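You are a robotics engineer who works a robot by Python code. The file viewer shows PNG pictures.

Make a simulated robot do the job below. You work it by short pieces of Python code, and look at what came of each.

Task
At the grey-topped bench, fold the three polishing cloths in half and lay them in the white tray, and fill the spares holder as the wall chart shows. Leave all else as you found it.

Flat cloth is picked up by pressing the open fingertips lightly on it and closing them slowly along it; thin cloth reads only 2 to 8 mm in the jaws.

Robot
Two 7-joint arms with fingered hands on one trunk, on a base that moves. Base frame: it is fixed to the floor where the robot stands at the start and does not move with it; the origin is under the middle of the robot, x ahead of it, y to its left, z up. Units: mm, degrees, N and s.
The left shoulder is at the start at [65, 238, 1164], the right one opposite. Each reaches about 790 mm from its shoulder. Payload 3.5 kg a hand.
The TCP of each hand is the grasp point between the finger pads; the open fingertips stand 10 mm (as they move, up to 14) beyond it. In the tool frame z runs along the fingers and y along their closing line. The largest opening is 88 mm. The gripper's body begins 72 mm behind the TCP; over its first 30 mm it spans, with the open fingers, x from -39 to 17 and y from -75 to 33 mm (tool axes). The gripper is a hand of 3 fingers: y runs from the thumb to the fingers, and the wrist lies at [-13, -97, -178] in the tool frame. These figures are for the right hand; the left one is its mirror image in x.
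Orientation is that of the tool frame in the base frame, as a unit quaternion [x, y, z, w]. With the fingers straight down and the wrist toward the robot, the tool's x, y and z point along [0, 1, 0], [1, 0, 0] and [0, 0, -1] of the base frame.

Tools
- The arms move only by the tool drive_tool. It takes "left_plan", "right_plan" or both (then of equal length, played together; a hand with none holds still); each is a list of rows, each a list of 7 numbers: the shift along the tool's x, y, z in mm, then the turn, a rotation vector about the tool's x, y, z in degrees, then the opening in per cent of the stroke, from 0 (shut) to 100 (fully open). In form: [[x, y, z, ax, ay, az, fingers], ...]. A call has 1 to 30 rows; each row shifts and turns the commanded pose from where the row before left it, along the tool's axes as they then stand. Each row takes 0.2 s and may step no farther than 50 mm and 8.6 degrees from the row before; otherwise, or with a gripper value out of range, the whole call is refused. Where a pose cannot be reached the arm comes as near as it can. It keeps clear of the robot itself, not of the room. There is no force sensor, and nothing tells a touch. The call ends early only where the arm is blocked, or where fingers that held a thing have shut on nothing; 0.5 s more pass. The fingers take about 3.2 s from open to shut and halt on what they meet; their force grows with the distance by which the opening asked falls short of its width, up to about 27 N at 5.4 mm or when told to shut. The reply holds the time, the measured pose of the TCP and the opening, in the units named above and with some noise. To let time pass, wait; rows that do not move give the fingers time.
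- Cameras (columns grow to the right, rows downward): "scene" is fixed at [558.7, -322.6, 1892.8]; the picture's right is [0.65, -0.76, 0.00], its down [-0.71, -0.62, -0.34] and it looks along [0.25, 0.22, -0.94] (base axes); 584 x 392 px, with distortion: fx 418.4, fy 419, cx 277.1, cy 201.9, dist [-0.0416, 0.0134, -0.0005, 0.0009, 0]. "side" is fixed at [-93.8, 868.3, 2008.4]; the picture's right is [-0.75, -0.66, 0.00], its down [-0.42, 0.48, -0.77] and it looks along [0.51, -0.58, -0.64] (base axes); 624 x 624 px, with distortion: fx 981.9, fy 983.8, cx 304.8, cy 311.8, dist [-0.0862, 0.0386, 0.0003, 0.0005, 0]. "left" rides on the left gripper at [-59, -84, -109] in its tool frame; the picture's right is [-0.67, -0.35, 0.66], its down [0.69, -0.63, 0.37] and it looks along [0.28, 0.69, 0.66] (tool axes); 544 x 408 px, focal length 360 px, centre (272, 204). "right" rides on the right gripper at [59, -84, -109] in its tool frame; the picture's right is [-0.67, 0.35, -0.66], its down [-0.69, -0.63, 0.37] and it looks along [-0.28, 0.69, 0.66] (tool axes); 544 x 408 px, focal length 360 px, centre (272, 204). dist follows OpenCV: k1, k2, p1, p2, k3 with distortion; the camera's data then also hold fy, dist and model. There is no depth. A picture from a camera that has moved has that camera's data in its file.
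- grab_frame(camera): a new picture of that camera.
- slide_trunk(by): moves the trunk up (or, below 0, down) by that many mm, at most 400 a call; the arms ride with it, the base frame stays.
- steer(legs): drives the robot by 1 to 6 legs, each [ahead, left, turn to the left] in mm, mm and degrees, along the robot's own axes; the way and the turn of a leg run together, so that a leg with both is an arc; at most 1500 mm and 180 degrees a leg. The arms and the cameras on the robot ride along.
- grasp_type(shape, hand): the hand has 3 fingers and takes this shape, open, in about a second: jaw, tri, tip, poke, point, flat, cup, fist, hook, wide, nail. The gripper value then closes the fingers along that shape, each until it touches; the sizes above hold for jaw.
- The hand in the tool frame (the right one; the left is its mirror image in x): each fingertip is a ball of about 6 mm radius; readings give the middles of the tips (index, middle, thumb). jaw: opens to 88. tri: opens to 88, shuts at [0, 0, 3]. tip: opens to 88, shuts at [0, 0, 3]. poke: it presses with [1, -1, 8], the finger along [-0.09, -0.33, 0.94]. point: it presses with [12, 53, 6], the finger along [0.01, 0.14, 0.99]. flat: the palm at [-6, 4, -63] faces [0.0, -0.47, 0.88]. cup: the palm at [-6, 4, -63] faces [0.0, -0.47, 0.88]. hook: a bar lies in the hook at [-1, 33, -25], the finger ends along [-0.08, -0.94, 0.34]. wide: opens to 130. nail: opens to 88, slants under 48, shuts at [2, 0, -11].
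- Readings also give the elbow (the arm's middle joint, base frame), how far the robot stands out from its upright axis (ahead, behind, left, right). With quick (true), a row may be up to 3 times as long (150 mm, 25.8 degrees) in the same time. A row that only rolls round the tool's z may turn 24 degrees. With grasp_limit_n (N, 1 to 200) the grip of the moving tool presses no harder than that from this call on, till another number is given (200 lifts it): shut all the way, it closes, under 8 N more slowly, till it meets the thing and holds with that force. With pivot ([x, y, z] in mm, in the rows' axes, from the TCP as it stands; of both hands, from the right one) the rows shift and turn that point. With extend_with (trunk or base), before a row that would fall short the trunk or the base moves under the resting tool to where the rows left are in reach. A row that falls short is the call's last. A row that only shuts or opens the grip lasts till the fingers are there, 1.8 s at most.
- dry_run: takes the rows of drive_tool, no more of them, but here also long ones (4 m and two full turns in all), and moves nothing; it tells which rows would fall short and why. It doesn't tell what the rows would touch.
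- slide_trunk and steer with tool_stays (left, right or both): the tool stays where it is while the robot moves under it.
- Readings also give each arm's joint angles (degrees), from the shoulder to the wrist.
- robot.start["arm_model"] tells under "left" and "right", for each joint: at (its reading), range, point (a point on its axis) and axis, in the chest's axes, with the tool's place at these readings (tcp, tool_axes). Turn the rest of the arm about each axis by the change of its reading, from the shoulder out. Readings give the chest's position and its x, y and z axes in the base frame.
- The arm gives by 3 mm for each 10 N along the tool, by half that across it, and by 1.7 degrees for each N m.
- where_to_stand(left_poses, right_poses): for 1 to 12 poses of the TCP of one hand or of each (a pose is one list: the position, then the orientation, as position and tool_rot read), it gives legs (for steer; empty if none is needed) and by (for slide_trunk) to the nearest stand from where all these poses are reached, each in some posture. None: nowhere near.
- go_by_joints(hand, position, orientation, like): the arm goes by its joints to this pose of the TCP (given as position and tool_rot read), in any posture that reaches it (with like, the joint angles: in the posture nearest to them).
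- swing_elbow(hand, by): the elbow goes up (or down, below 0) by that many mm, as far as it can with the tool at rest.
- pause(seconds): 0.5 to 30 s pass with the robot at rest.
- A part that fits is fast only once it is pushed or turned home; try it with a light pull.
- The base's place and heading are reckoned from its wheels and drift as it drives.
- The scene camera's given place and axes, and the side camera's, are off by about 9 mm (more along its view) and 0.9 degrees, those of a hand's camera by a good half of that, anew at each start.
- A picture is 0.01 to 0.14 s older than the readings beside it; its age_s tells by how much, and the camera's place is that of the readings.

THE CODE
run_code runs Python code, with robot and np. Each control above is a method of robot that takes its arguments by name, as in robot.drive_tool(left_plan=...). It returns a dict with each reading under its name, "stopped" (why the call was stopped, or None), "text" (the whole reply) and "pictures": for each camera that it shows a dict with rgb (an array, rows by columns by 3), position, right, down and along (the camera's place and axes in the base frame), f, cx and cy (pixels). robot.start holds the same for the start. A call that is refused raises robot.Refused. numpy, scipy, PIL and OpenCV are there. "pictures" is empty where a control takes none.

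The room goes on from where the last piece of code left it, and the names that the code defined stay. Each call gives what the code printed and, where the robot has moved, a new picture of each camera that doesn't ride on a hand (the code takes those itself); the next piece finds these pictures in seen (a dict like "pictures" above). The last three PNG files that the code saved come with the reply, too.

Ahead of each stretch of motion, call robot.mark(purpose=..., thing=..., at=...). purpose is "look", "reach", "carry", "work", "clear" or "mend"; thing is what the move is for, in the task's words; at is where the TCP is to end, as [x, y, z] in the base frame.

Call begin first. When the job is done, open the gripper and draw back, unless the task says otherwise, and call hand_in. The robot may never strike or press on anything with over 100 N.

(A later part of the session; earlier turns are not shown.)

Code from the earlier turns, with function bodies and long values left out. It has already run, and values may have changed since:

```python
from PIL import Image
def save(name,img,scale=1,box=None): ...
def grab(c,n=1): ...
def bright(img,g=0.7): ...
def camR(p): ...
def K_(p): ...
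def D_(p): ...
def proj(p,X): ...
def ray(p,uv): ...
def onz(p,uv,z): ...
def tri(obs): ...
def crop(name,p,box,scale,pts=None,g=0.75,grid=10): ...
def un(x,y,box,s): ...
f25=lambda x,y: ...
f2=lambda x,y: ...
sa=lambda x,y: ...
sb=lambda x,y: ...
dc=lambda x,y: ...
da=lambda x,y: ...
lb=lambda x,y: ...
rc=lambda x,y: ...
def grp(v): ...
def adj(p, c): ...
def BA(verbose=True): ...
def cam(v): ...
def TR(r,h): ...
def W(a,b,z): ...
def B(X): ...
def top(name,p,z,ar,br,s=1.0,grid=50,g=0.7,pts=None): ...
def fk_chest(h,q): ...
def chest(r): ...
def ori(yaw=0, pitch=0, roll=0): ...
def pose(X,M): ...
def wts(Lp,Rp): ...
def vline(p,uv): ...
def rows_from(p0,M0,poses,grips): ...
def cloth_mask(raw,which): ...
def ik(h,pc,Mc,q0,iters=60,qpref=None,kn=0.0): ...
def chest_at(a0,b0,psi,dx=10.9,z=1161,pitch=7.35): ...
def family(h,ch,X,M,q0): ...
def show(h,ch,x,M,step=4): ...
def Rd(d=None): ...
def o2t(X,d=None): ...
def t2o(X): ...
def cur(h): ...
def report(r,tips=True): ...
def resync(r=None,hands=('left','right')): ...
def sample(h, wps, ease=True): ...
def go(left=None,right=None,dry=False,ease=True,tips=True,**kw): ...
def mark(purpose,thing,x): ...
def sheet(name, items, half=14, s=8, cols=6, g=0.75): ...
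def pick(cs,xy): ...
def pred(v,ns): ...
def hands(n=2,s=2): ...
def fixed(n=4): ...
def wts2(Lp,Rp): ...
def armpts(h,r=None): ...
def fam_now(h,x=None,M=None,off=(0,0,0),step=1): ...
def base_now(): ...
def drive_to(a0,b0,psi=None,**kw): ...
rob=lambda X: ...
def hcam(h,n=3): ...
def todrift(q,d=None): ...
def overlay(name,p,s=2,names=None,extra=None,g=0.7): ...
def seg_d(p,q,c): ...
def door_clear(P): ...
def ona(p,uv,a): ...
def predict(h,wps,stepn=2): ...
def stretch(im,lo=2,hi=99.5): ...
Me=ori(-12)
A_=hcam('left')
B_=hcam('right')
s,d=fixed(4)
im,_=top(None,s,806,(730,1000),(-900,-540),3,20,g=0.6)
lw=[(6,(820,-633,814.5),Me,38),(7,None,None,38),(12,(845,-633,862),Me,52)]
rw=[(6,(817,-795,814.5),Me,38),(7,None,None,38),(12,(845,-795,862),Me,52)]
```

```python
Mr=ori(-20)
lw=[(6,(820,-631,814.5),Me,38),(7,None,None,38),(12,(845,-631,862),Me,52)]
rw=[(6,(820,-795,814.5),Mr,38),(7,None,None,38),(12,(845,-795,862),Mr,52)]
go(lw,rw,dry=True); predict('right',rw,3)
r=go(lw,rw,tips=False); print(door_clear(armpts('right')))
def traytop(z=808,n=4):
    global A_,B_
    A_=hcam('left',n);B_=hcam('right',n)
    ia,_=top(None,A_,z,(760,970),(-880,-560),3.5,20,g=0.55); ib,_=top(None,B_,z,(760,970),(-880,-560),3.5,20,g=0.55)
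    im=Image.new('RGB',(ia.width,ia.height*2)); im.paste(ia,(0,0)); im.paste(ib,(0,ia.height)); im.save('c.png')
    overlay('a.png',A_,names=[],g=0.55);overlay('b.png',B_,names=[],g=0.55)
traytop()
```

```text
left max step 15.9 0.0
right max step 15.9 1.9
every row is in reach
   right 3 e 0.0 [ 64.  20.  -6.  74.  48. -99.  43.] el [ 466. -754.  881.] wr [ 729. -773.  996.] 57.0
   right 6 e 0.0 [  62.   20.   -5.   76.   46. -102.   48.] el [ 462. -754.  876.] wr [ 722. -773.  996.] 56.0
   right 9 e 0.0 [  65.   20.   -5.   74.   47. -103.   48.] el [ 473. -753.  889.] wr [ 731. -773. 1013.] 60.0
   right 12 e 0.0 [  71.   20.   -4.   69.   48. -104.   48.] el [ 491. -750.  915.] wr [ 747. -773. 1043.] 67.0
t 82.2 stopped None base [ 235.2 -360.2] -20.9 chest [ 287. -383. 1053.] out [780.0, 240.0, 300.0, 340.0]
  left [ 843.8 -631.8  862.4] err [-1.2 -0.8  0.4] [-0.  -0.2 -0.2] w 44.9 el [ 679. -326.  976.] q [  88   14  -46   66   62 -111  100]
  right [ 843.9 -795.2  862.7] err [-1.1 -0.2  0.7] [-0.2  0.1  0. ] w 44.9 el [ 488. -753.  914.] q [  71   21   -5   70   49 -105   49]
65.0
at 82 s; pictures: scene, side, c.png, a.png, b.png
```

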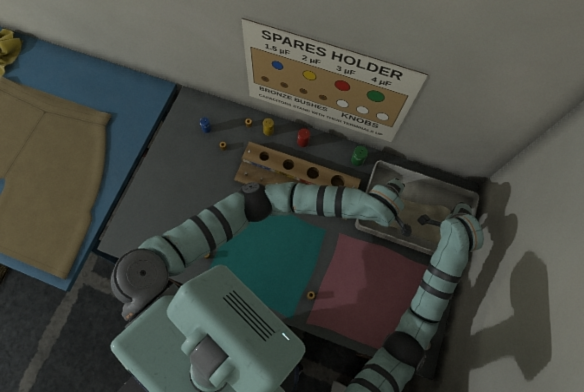

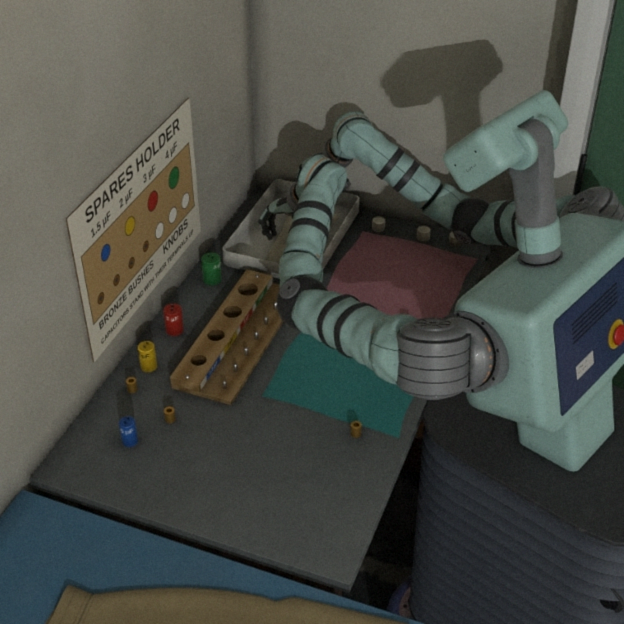

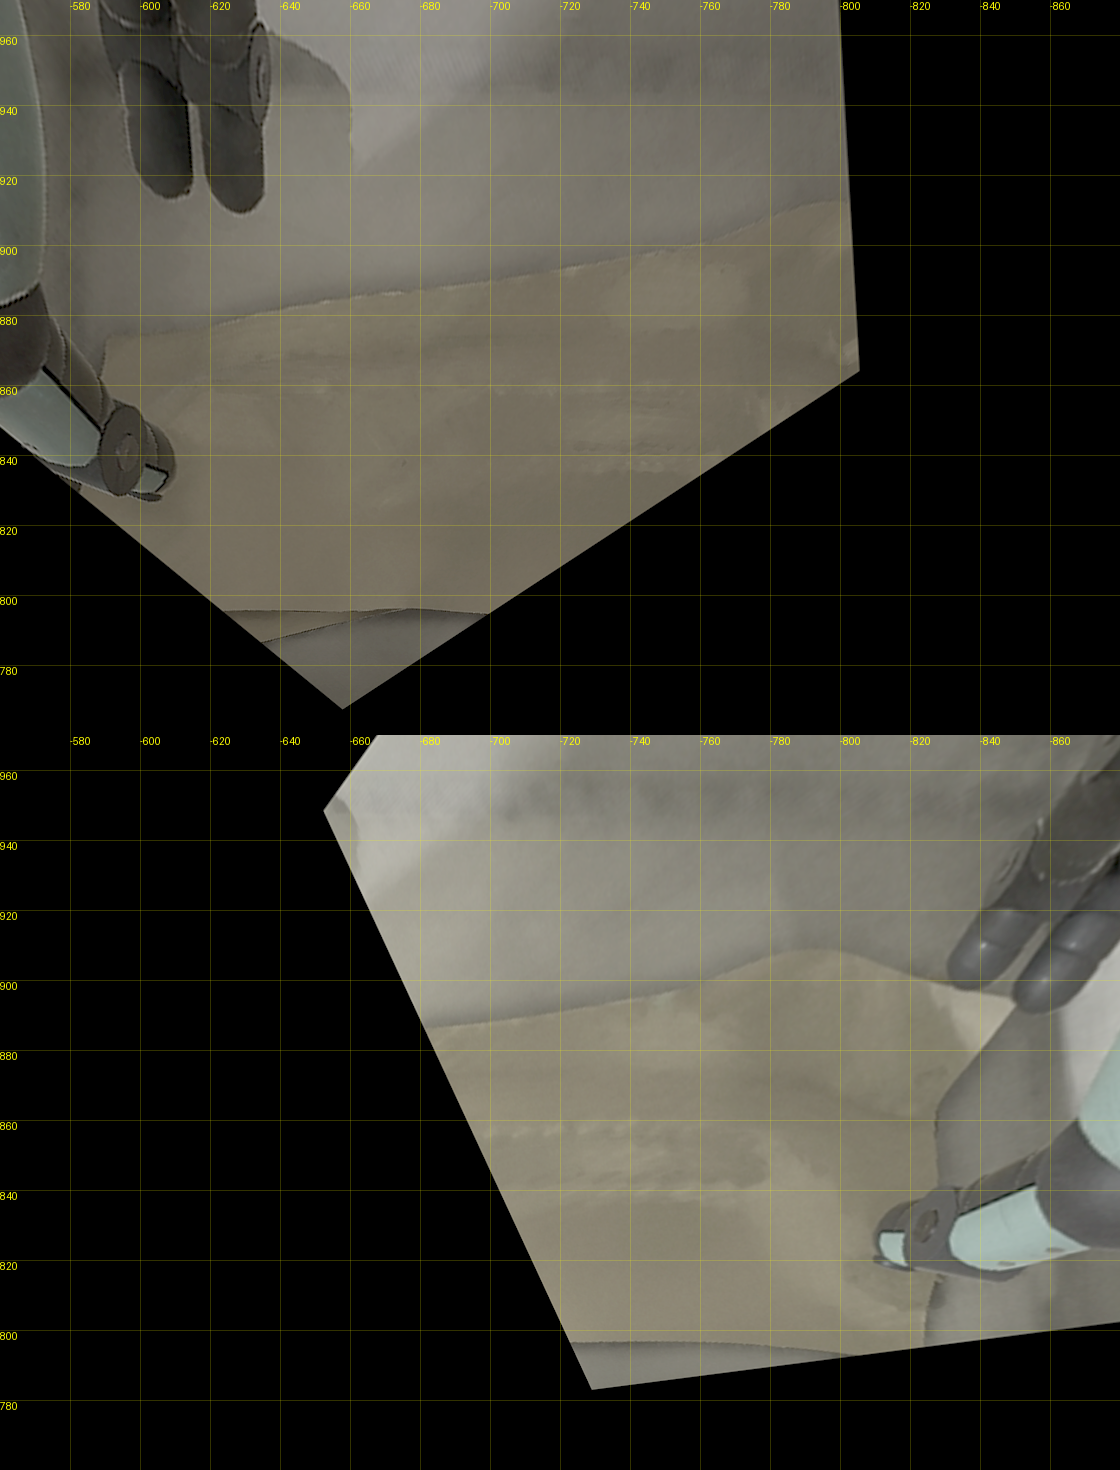

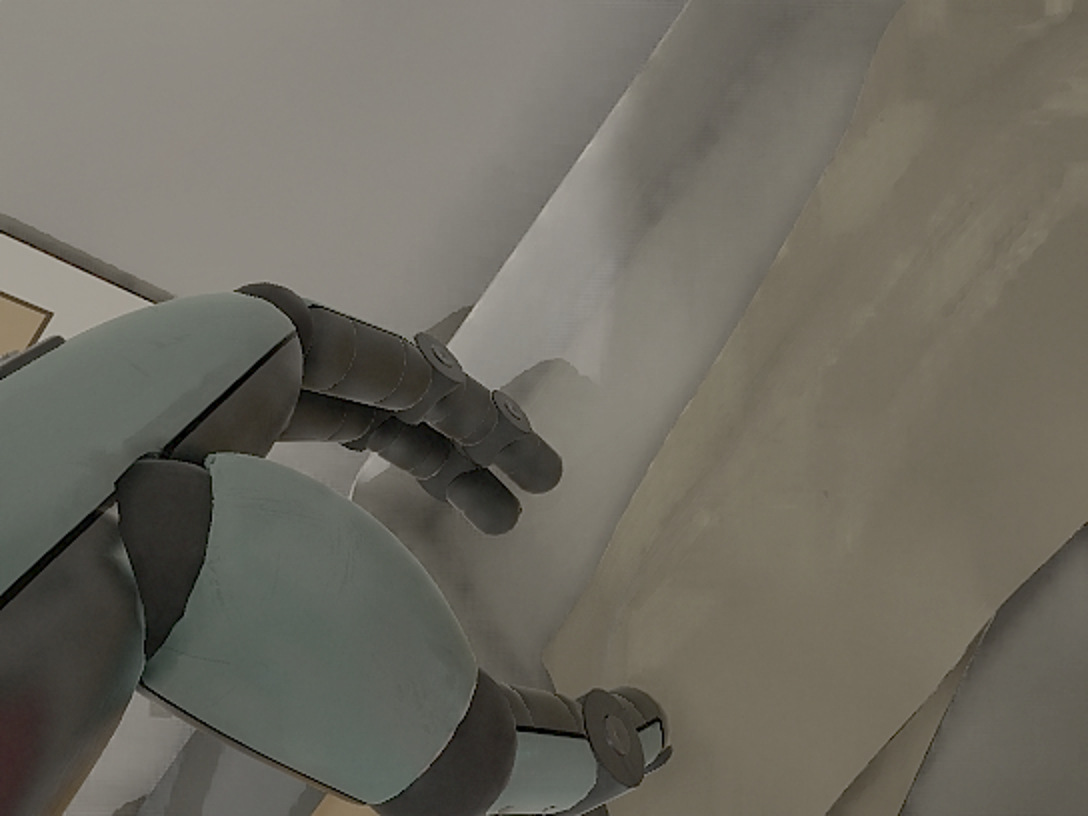

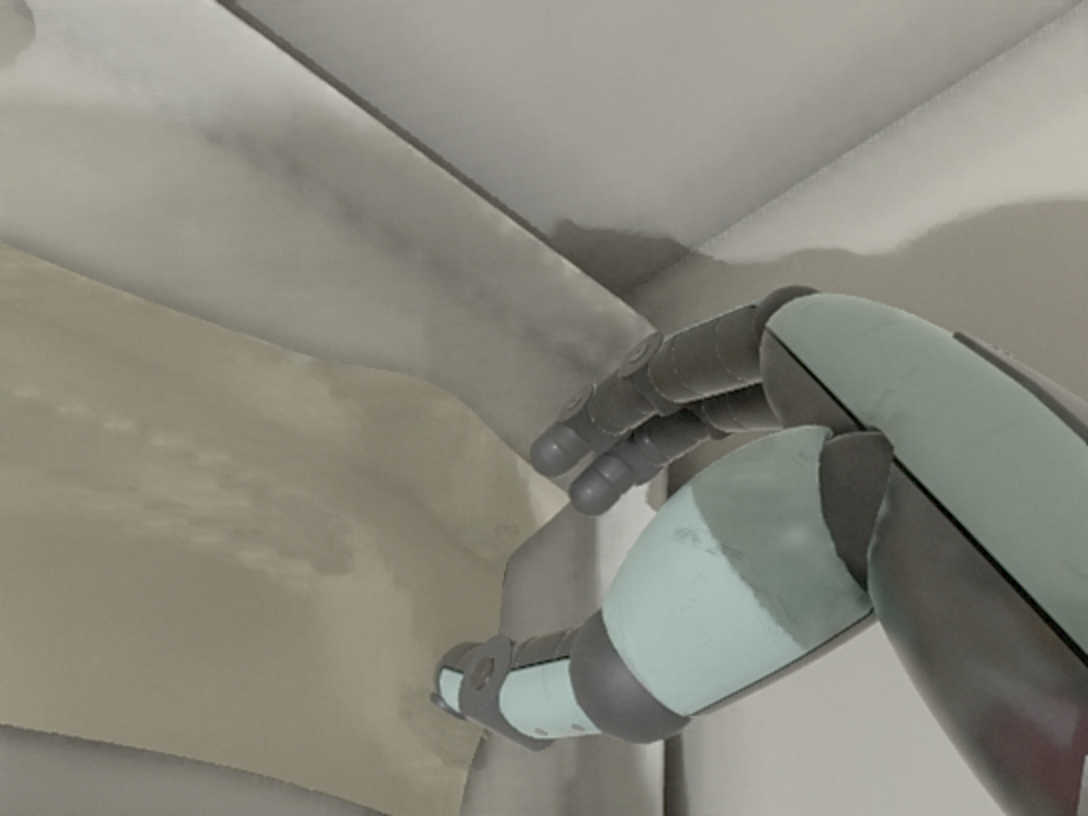

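```python
Ml=ori(-4); Mr=ori(-20)
lw=[(4,(814,-627,835),Ml,35),(8,(814,-627,813.5),Ml,35)]
rw=[(4,(829,-792,835),Mr,38),(8,(829,-792,813.5),Mr,38)]
go(lw,rw,dry=True); predict('right',rw,4)
r=go(lw,rw)
r=go([(3,None,None,0),(4,None,None,0)],[(3,None,None,0),(4,None,None,0)])
A_=hcam('left');B_=hcam('right')
overlay('a.png',A_,names=[],g=0.55);overlay('b.png',B_,names=[],g=0.55)
```

```text
left max step 14.0 2.7
right max step 10.5 0.0
every row is in reach
   right 4 e 0.0 [  66.   21.   -5.   75.   48. -104.   49.] el [ 474. -755.  890.] wr [ 732. -770. 1017.] 59.0
   right 8 e 0.0 [  64.   21.   -7.   74.   46. -100.   48.] el [ 468. -755.  882.] wr [ 732. -770.  995.] 57.0
t 84.2 stopped None base [ 235.2 -360.2] -20.9 chest [ 285. -382. 1053.] out [760.0, 240.0, 300.0, 350.0]
  left [ 812.9 -627.2  816.6] err [-1.1 -0.2  3.1] [-0.1 -0.5 -0.1] w 30.2 el [ 667. -326.  946.] q [  83   11  -49   70   60 -117  114]
      tips [[-5.4, 21.0, 3.0], [9.2, 21.2, 2.8], [-0.1, -20.6, 2.1]]
  right [ 827.4 -791.8  816.8] err [-1.6  0.2  3.3] [-0.4 -0.3  0.2] w 34.2 el [ 465. -754.  881.] q [  64   20   -7   75   46 -100   48]
      tips [[4.9, 22.0, 2.7], [-8.3, 23.3, 3.2], [0.2, -24.3, 2.1]]
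t 87.0 stopped None base [ 235.3 -360.2] -20.9 chest [ 285. -382. 1053.] out [740.0, 240.0, 300.0, 350.0]
  left [ 812.9 -627.2  816. ] err [-1.1 -0.2  2.5] [-0.1 -0.3 -0.1] w 4.3 el [ 667. -326.  945.] q [  83   11  -49   69   60 -117  114]
      tips [[-5.4, 8.3, 3.0], [9.7, 5.9, 2.2], [0.5, 0.0, -0.9]]
  right [ 827.7 -791.5  816.4] err [-1.3  0.5  2.9] [-0.2 -0.1  0.2] w 0.0 el [ 467. -753.  882.] q [  64   20   -6   75   46 -100   48]
      tips [[4.9, 0.7, 3.0], [-9.4, -0.5, 1.6], [-2.7, -4.5, 2.9]]
at 87 s; pictures: scene, side, a.png, b.png
```

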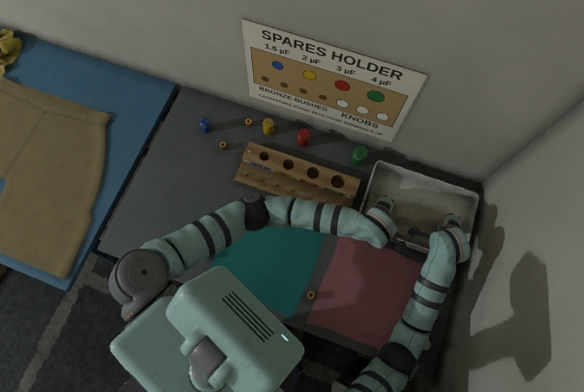

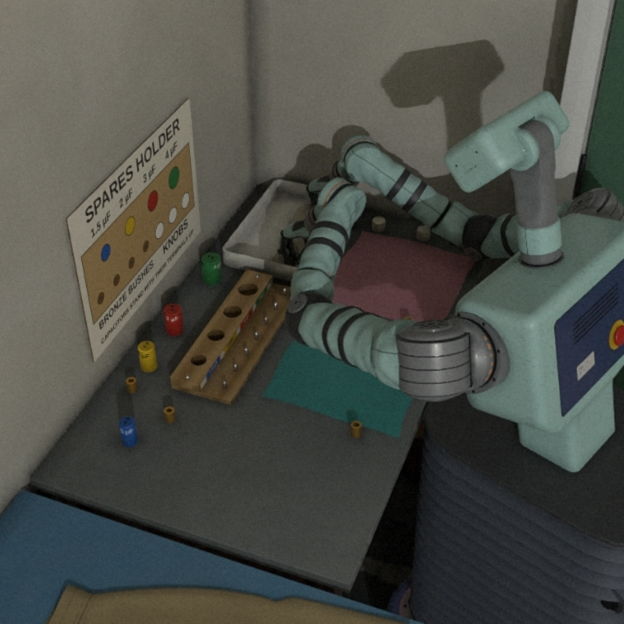

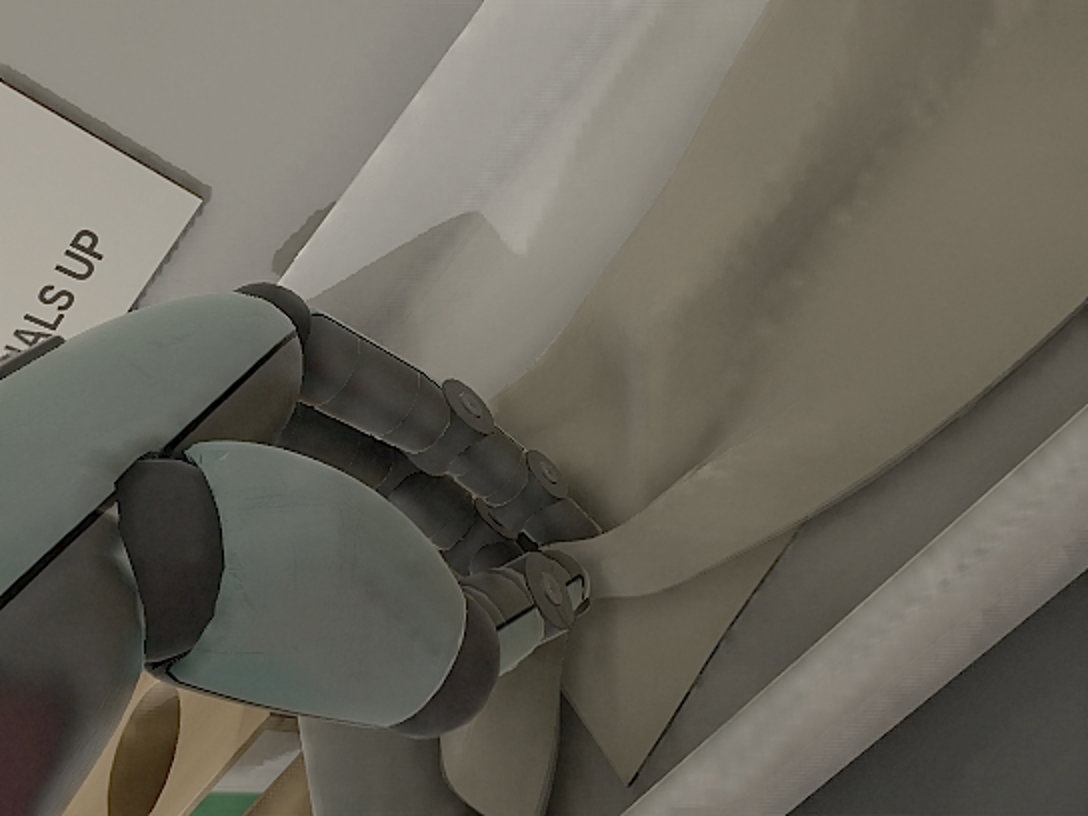

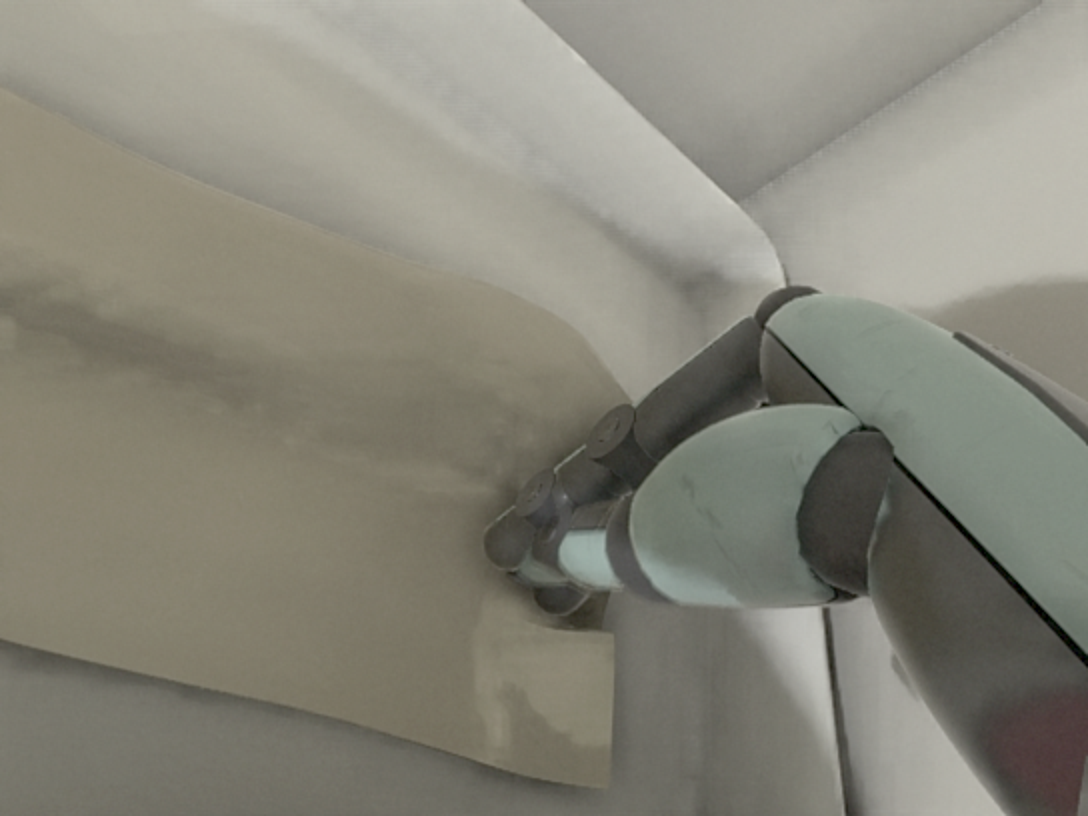

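```python
for uv in [(607,787),(490,765),(350,722),(200,686),(613,633)]: print(B(onz(B_,f2(*uv),808)).round(0))
Mr=ori(-22)
e0=B(onz(B_,f2(490,765),808))
lw=[(4,(813,-627,830),Ml,0),(11,None,None,0)]
rw=[(2,(828,-792,828),None,0),(7,(e0[0]+16,-797,828),Mr,36),(11,(e0[0]+16,-797,812.5),Mr,36)]
go(lw,rw,dry=True); predict('right',rw,4)
```

```text
[ 785. -824.  808.]
[ 784. -792.  808.]
[ 786. -762.  808.]
[ 786. -737.  808.]
[ 818. -823.  808.]
left max step 5.7 0.0
right max step 8.1 0.6
every row is in reach
   right 4 e 0.0 [  63.   21.   -5.   78.   48. -105.   50.] el [ 464. -755.  880.] wr [ 720. -770. 1009.] 56.0
   right 8 e 0.0 [  60.   21.   -4.   83.   49. -108.   53.] el [ 453. -757.  867.] wr [ 704. -771. 1007.] 50.0
   right 11 e 0.0 [  59.   21.   -5.   82.   47. -106.   52.] el [ 448. -757.  863.] wr [ 704. -771.  993.] 48.0
at 89 s; pictures: scene, side
```

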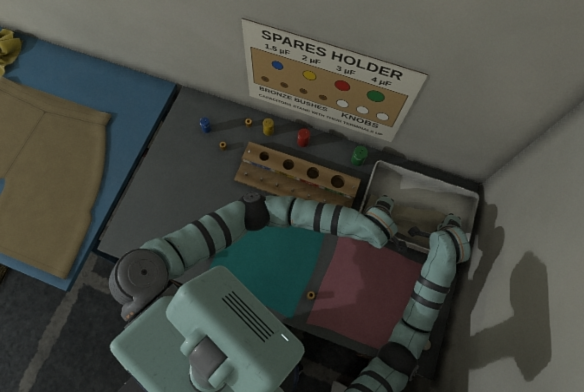

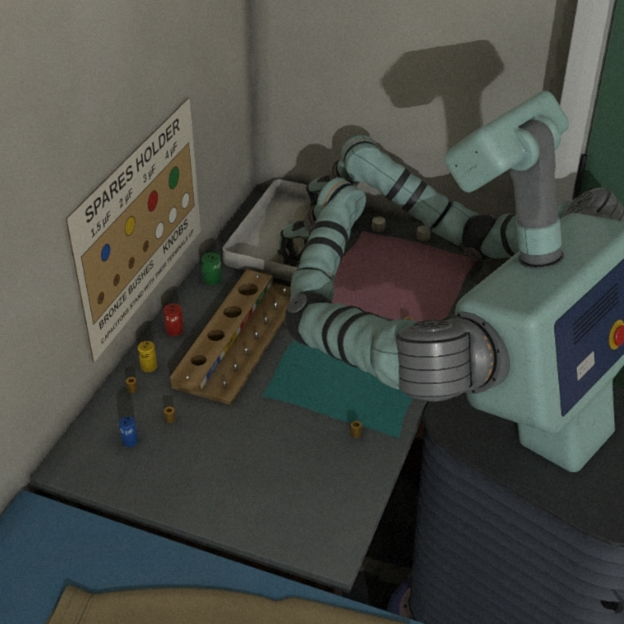

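```python
lw=[(6,(848,-627,816),Ml,0),(10,(848,-627,828),None,0),(14,None,None,0)]
rw=[(6,(864,-792,814),ori(-20),0),(7,None,None,0),(10,(860,-794,834),None,12),(14,(838,-797,834),ori(-15),36)]
go(lw,rw,dry=True)
r=go(lw,rw,tips=False)
traytop()
```

```text
left max step 8.2 0.0
right max step 9.8 1.7
every row is in reach
t 92.4 stopped None base [ 235.2 -360.2] -20.9 chest [ 287. -383. 1053.] out [770.0, 240.0, 300.0, 350.0]
  left [ 847.5 -627.9  828.4] err [-0.5 -0.9  0.4] [ 0.1 -0.1 -0.1] w 2.7 el [ 671. -332.  965.] q [  87   11  -48   62   59 -111  107]
  right [ 837.2 -797.4  834.4] err [-0.8 -0.4  0.4] [-0.2 -0.2 -0.3] w 26.7 el [ 475. -758.  897.] q [  67   22   -5   72   50 -100   42]
at 92 s; pictures: scene, side, c.png, a.png, b.png
```

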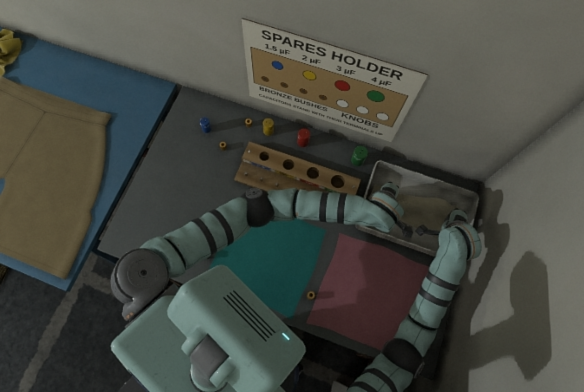

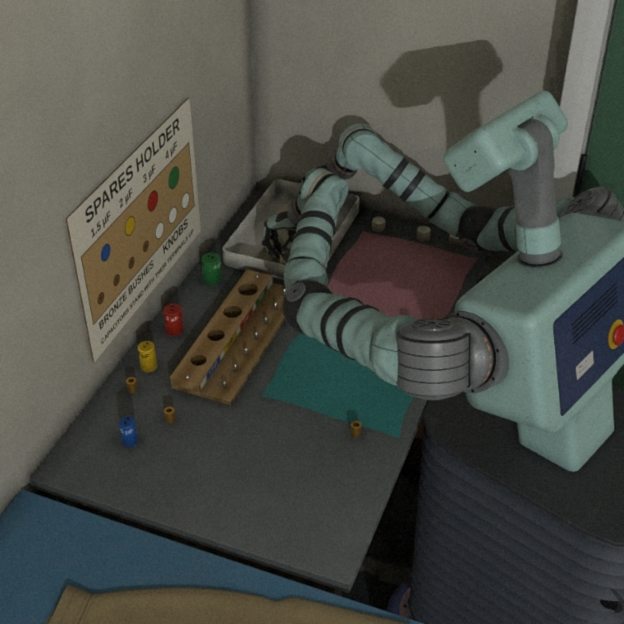

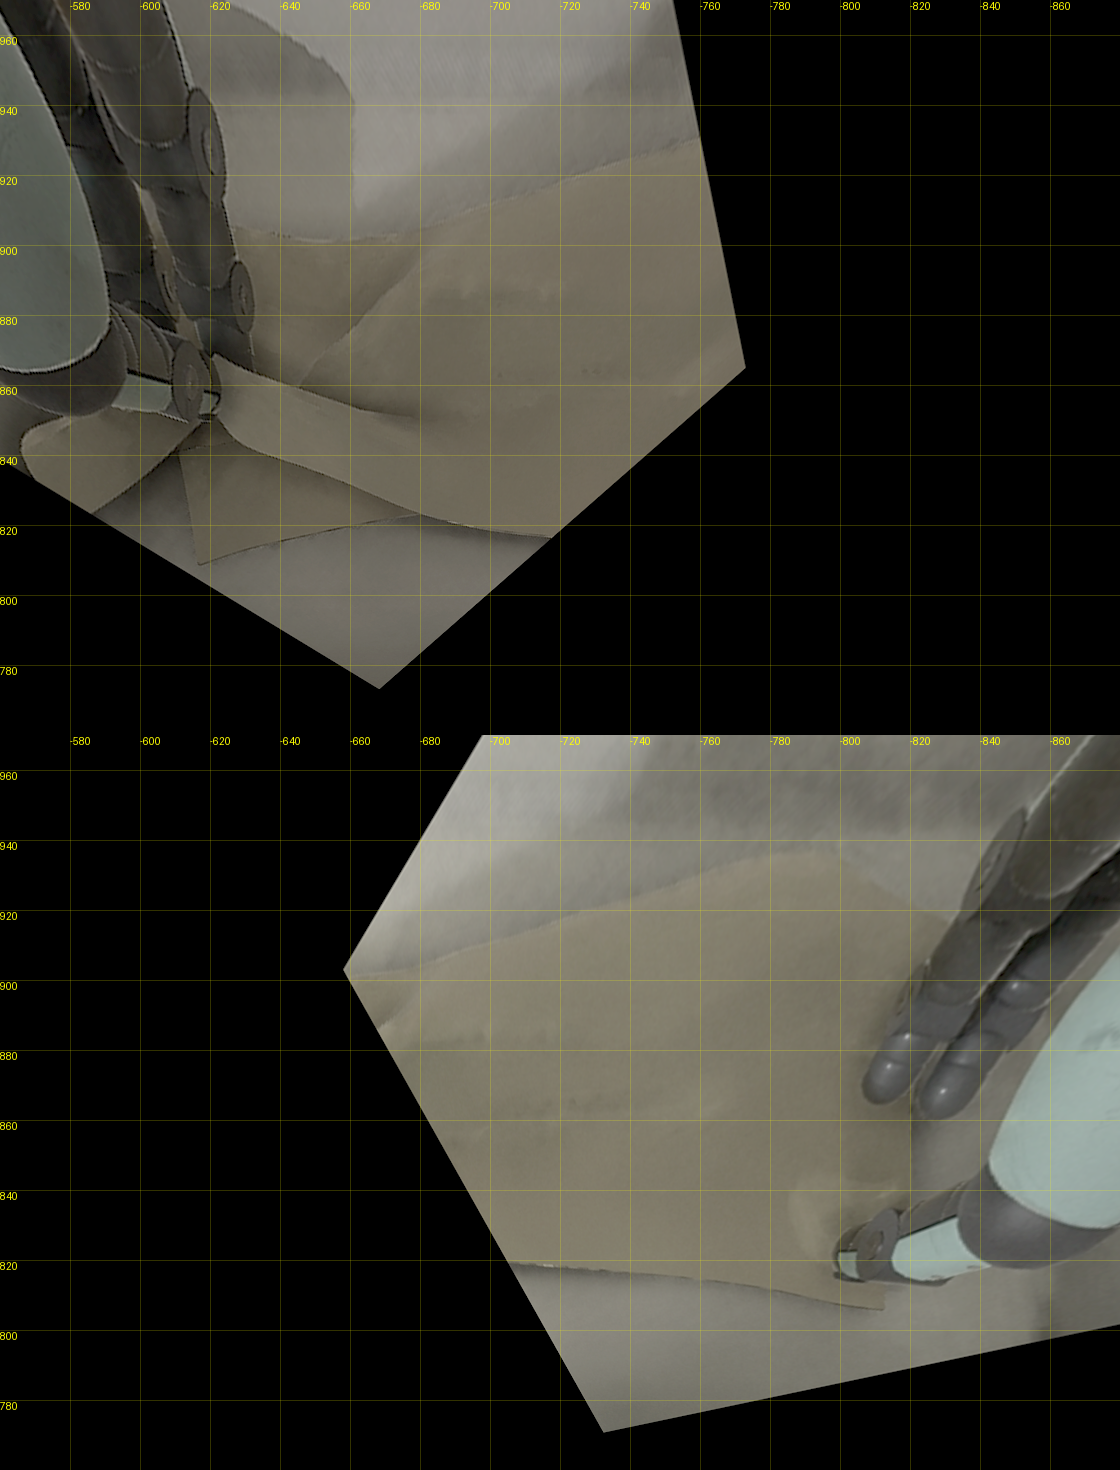

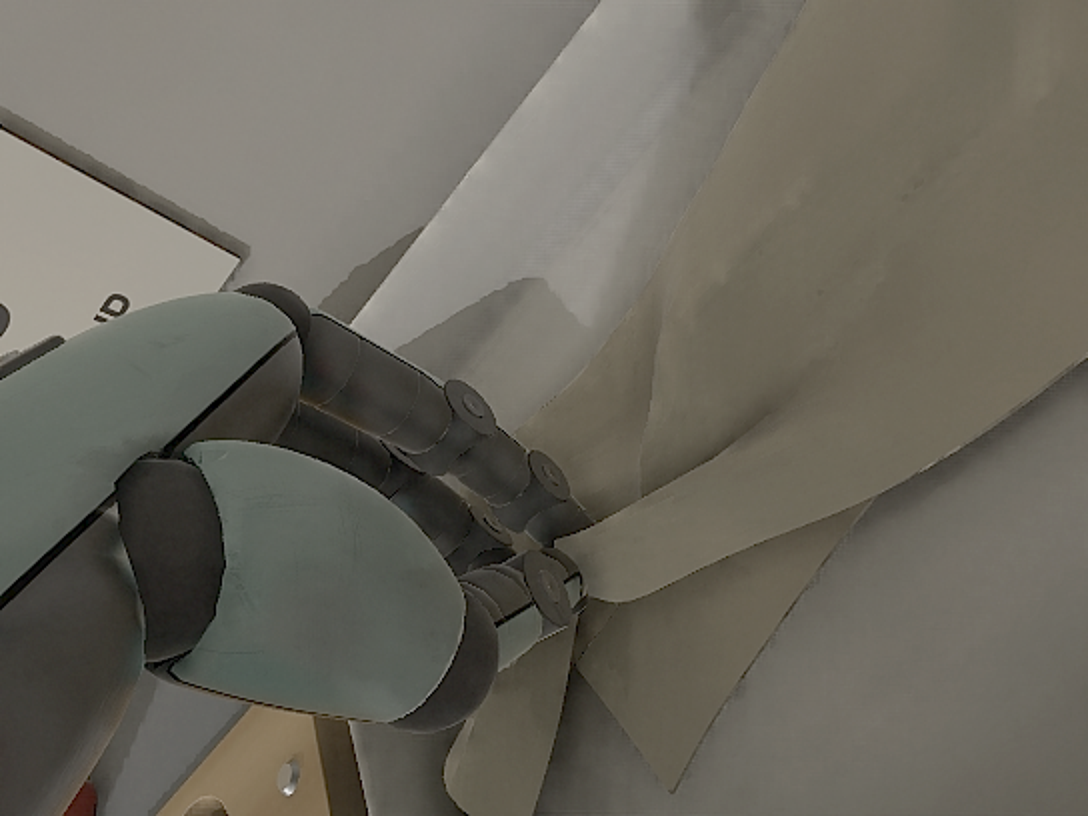

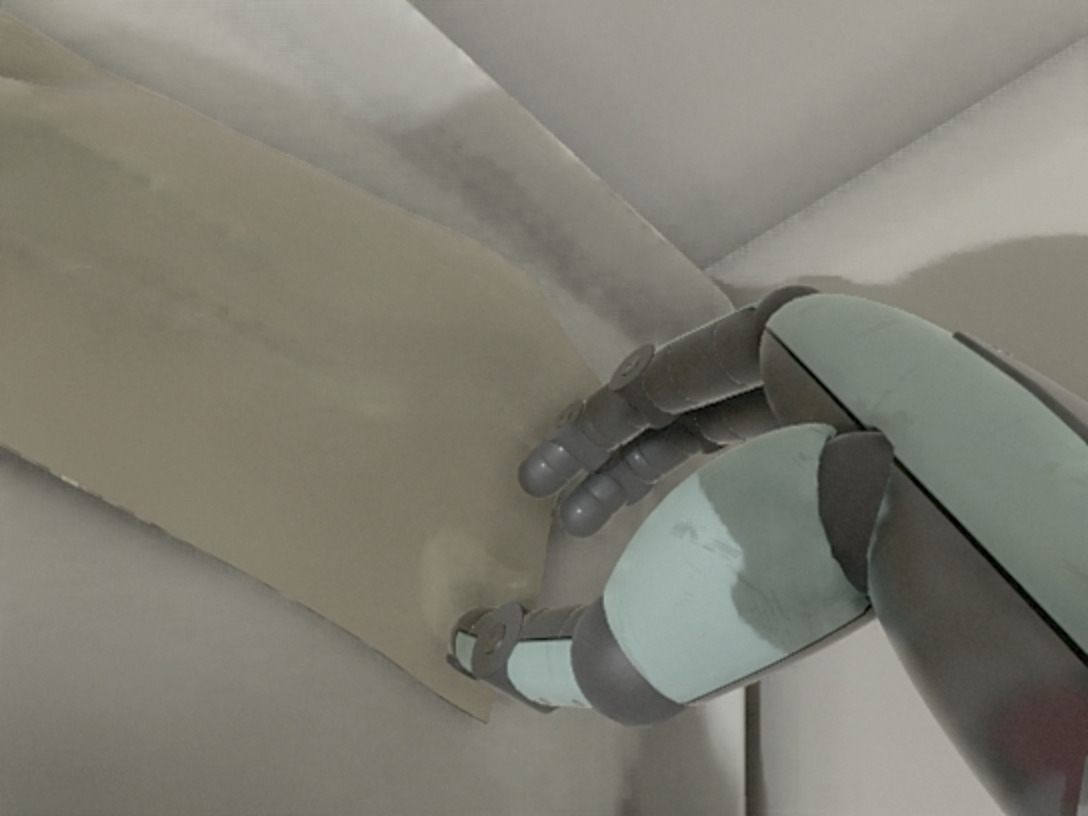

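```python
Mr=ori(-15)
r=go(right=[(3,(825,-790,826),Mr,36),(7,(825,-790,812.5),Mr,36)])
r=go(right=[(3,None,None,0),(4,None,None,0)])
B_=hcam('right');overlay('b.png',B_,names=[],g=0.55)
```

```text
t 94.0 stopped None base [ 235.2 -360.2] -20.9 chest [ 286. -382. 1053.] out [760.0, 240.0, 300.0, 350.0]
  left [ 846.9 -627.6  828.8] err [-1.1 -0.6  0.8] [-0.  -0.2 -0.1] w 2.7 el [ 671. -332.  965.] q [  86   11  -48   62   59 -111  107]
      tips [[-5.4, 6.3, 2.6], [10.9, 5.3, 2.1], [0.5, 0.0, -0.9]]
  right [ 823.9 -790.2  815.7] err [-1.1 -0.2  3.2] [-0.3 -0.5 -0.4] w 29.7 el [ 461. -757.  878.] q [  63   21   -6   76   49 -100   43]
      tips [[4.7, 21.6, 3.7], [-9.5, 22.1, 3.3], [0.1, -21.8, 2.5]]
t 95.8 stopped None base [ 235.2 -360.2] -20.9 chest [ 286. -383. 1053.] out [750.0, 240.0, 300.0, 350.0]
  left [ 847.2 -627.8  828.5] err [-0.8 -0.8  0.5] [ 0.1 -0.1 -0.1] w 2.7 el [ 671. -332.  965.] q [  87   11  -48   62   59 -111  107]
      tips [[-5.4, 6.3, 2.6], [10.9, 5.3, 2.1], [0.5, 0.0, -0.9]]
  right [ 823.8 -790.7  814. ] err [-1.2 -0.7  1.5] [-0.2 -0.2 -0.3] w 8.1 el [ 461. -757.  877.] q [  63   21   -6   76   49 -100   43]
      tips [[4.2, 8.1, 1.9], [-9.7, 8.1, 1.3], [2.3, -2.2, -0.7]]
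at 96 s; pictures: scene, side, b.png
```

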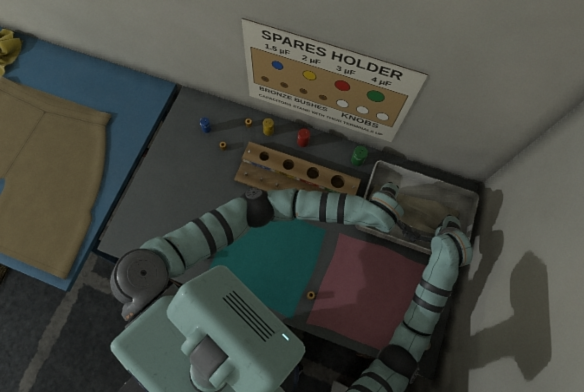

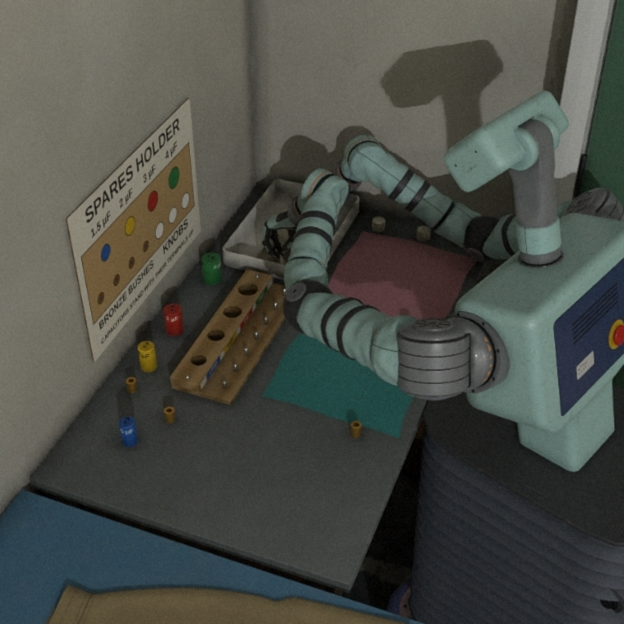

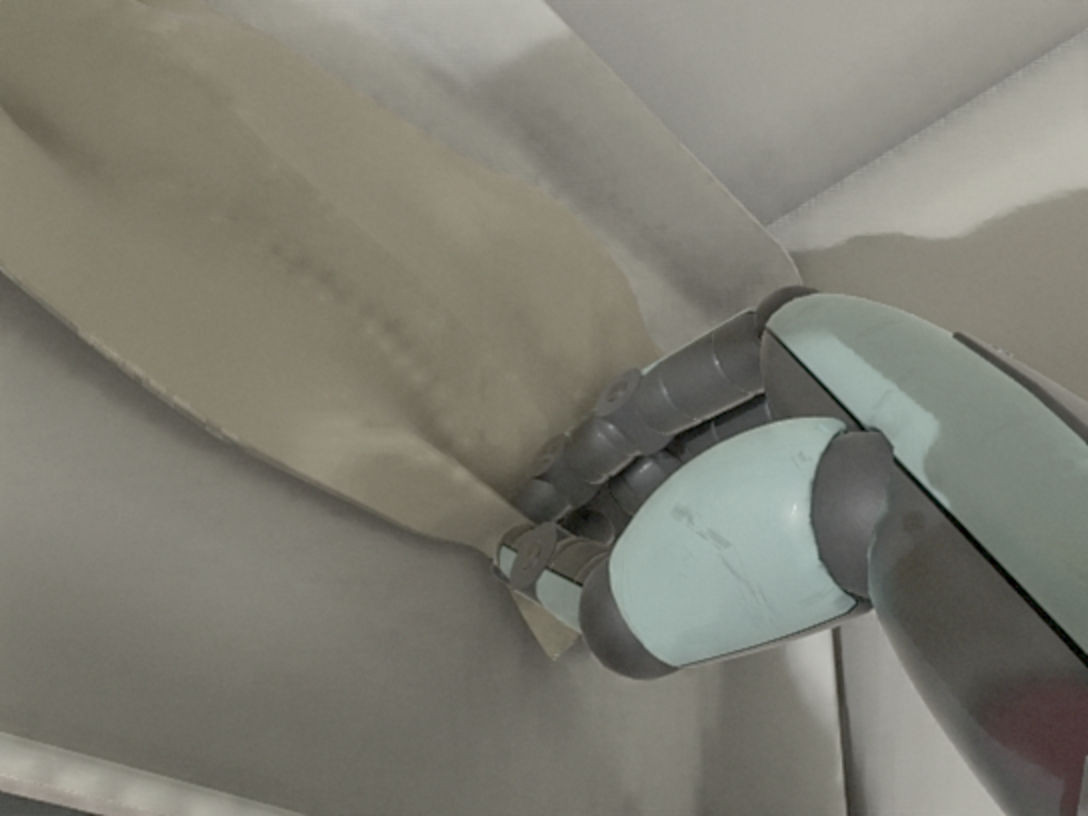

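```python
Mh=ori(-22,15)
lw=[(5,(850,-630,880),ori(-10,3),0),(16,(815,-637,1052),Mh,0)]
rw=[(5,(845,-800,875),ori(-20,3),0),(16,(815,-812,1052),Mh,0)]
go(lw,rw,dry=True); predict('right',rw,3); predict('left',lw,4)
```

```text
left max step 21.5 2.1
right max step 21.8 1.6
every row is in reach
   right 3 e 0.0 [  67.   21.   -5.   73.   48. -101.   46.] el [ 478. -757.  896.] wr [ 735. -775. 1022.] 59.0
   right 6 e 0.0 [  71.   22.   -4.   74.   48. -105.   49.] el [ 490. -758.  916.] wr [ 735. -775. 1065.] 63.0
   right 9 e 0.0 [  74.   23.   -1.   79.   51. -113.   52.] el [ 496. -762.  933.] wr [ 717. -773. 1117.] 63.0
   right 12 e 0.0 [  78.   24.    2.   84.   53. -119.   55.] el [ 504. -765.  953.] wr [ 694. -772. 1168.] 63.0
   right 15 e 0.0 [  81.   24.    4.   86.   55. -123.   56.] el [ 509. -766.  968.] wr [ 679. -770. 1199.] 64.0
   right 16 e 0.0 [  81.   24.    4.   86.   55. -123.   56.] el [ 509. -766.  969.] wr [ 678. -770. 1201.] 64.0
   left 4 e 0.0 [  89.   13.  -46.   66.   61. -112.  104.] el [ 681. -329.  978.] wr [ 747. -600. 1044.] 
   left 8 e 0.0 [  92.   16.  -44.   72.   64. -117.  101.] el [ 689. -324. 1001.] wr [ 732. -590. 1100.] 
   left 12 e 0.0 [  97.   18.  -40.   78.   68. -123.  100.] el [ 694. -324. 1033.] wr [ 703. -578. 1168.] 
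   left 16 e 0.0 [ 100.   18.  -39.   80.   70. -125.  100.] el [ 694. -327. 1051.] wr [ 688. -571. 1201.]
at 96 s; pictures: scene, side
```

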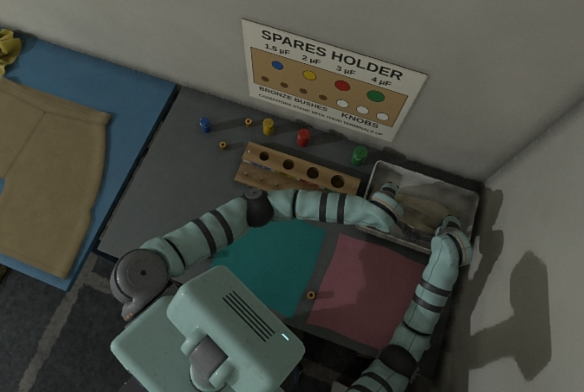

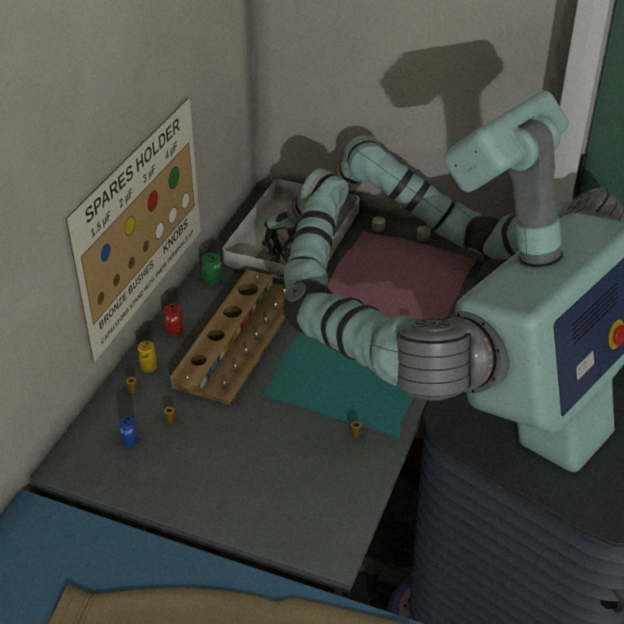

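```python
MhL=ori(-16,15); MhR=ori(-21,15)
lw=[(5,(850,-630,880),ori(-8,3),0),(16,(815,-637,1052),MhL,0)]
rw=[(5,(845,-800,875),ori(-19,3),0),(16,(815,-812,1052),MhR,0)]
go(lw,rw,dry=True)
mark('mend','beige polishing cloth',(815,-725,1052))
r=go(lw,rw,tips=False); print(door_clear(armpts('right')))
A_=hcam('left');B_=hcam('right')
overlay('a.png',A_,names=[],g=0.55);overlay('b.png',B_,names=[],g=0.55)
s,d=fixed(3)
im=Image.new('RGB',(1700,900)); im.paste(crop(None,s,(340,130,520,290),5,g=0.55),(0,0)); im.paste(crop(None,d,(210,75,410,300),4,g=0.55),(900,0)); im.save('c.png')
```

```text
left max step 21.5 1.8
right max step 21.8 1.5
every row is in reach
t 99.9 stopped None base [ 235.2 -360.2] -20.9 chest [ 286. -383. 1053.] out [740.0, 240.0, 300.0, 340.0]
  left [ 813.8 -638.5 1052.5] err [-1.2 -1.5  0.5] [0.  0.  0.1] w 0.6 el [ 686. -338. 1057.] q [ 102   16  -40   78   71 -130  107]
  right [ 813.6 -812.5 1052.8] err [-1.4 -0.5  0.8] [-0.1  0.1 -0.3] w 4.2 el [ 506. -768.  970.] q [  81   25    3   86   56 -123   56]
62.0
at 101 s; pictures: scene, side, a.png, b.png, c.png
```

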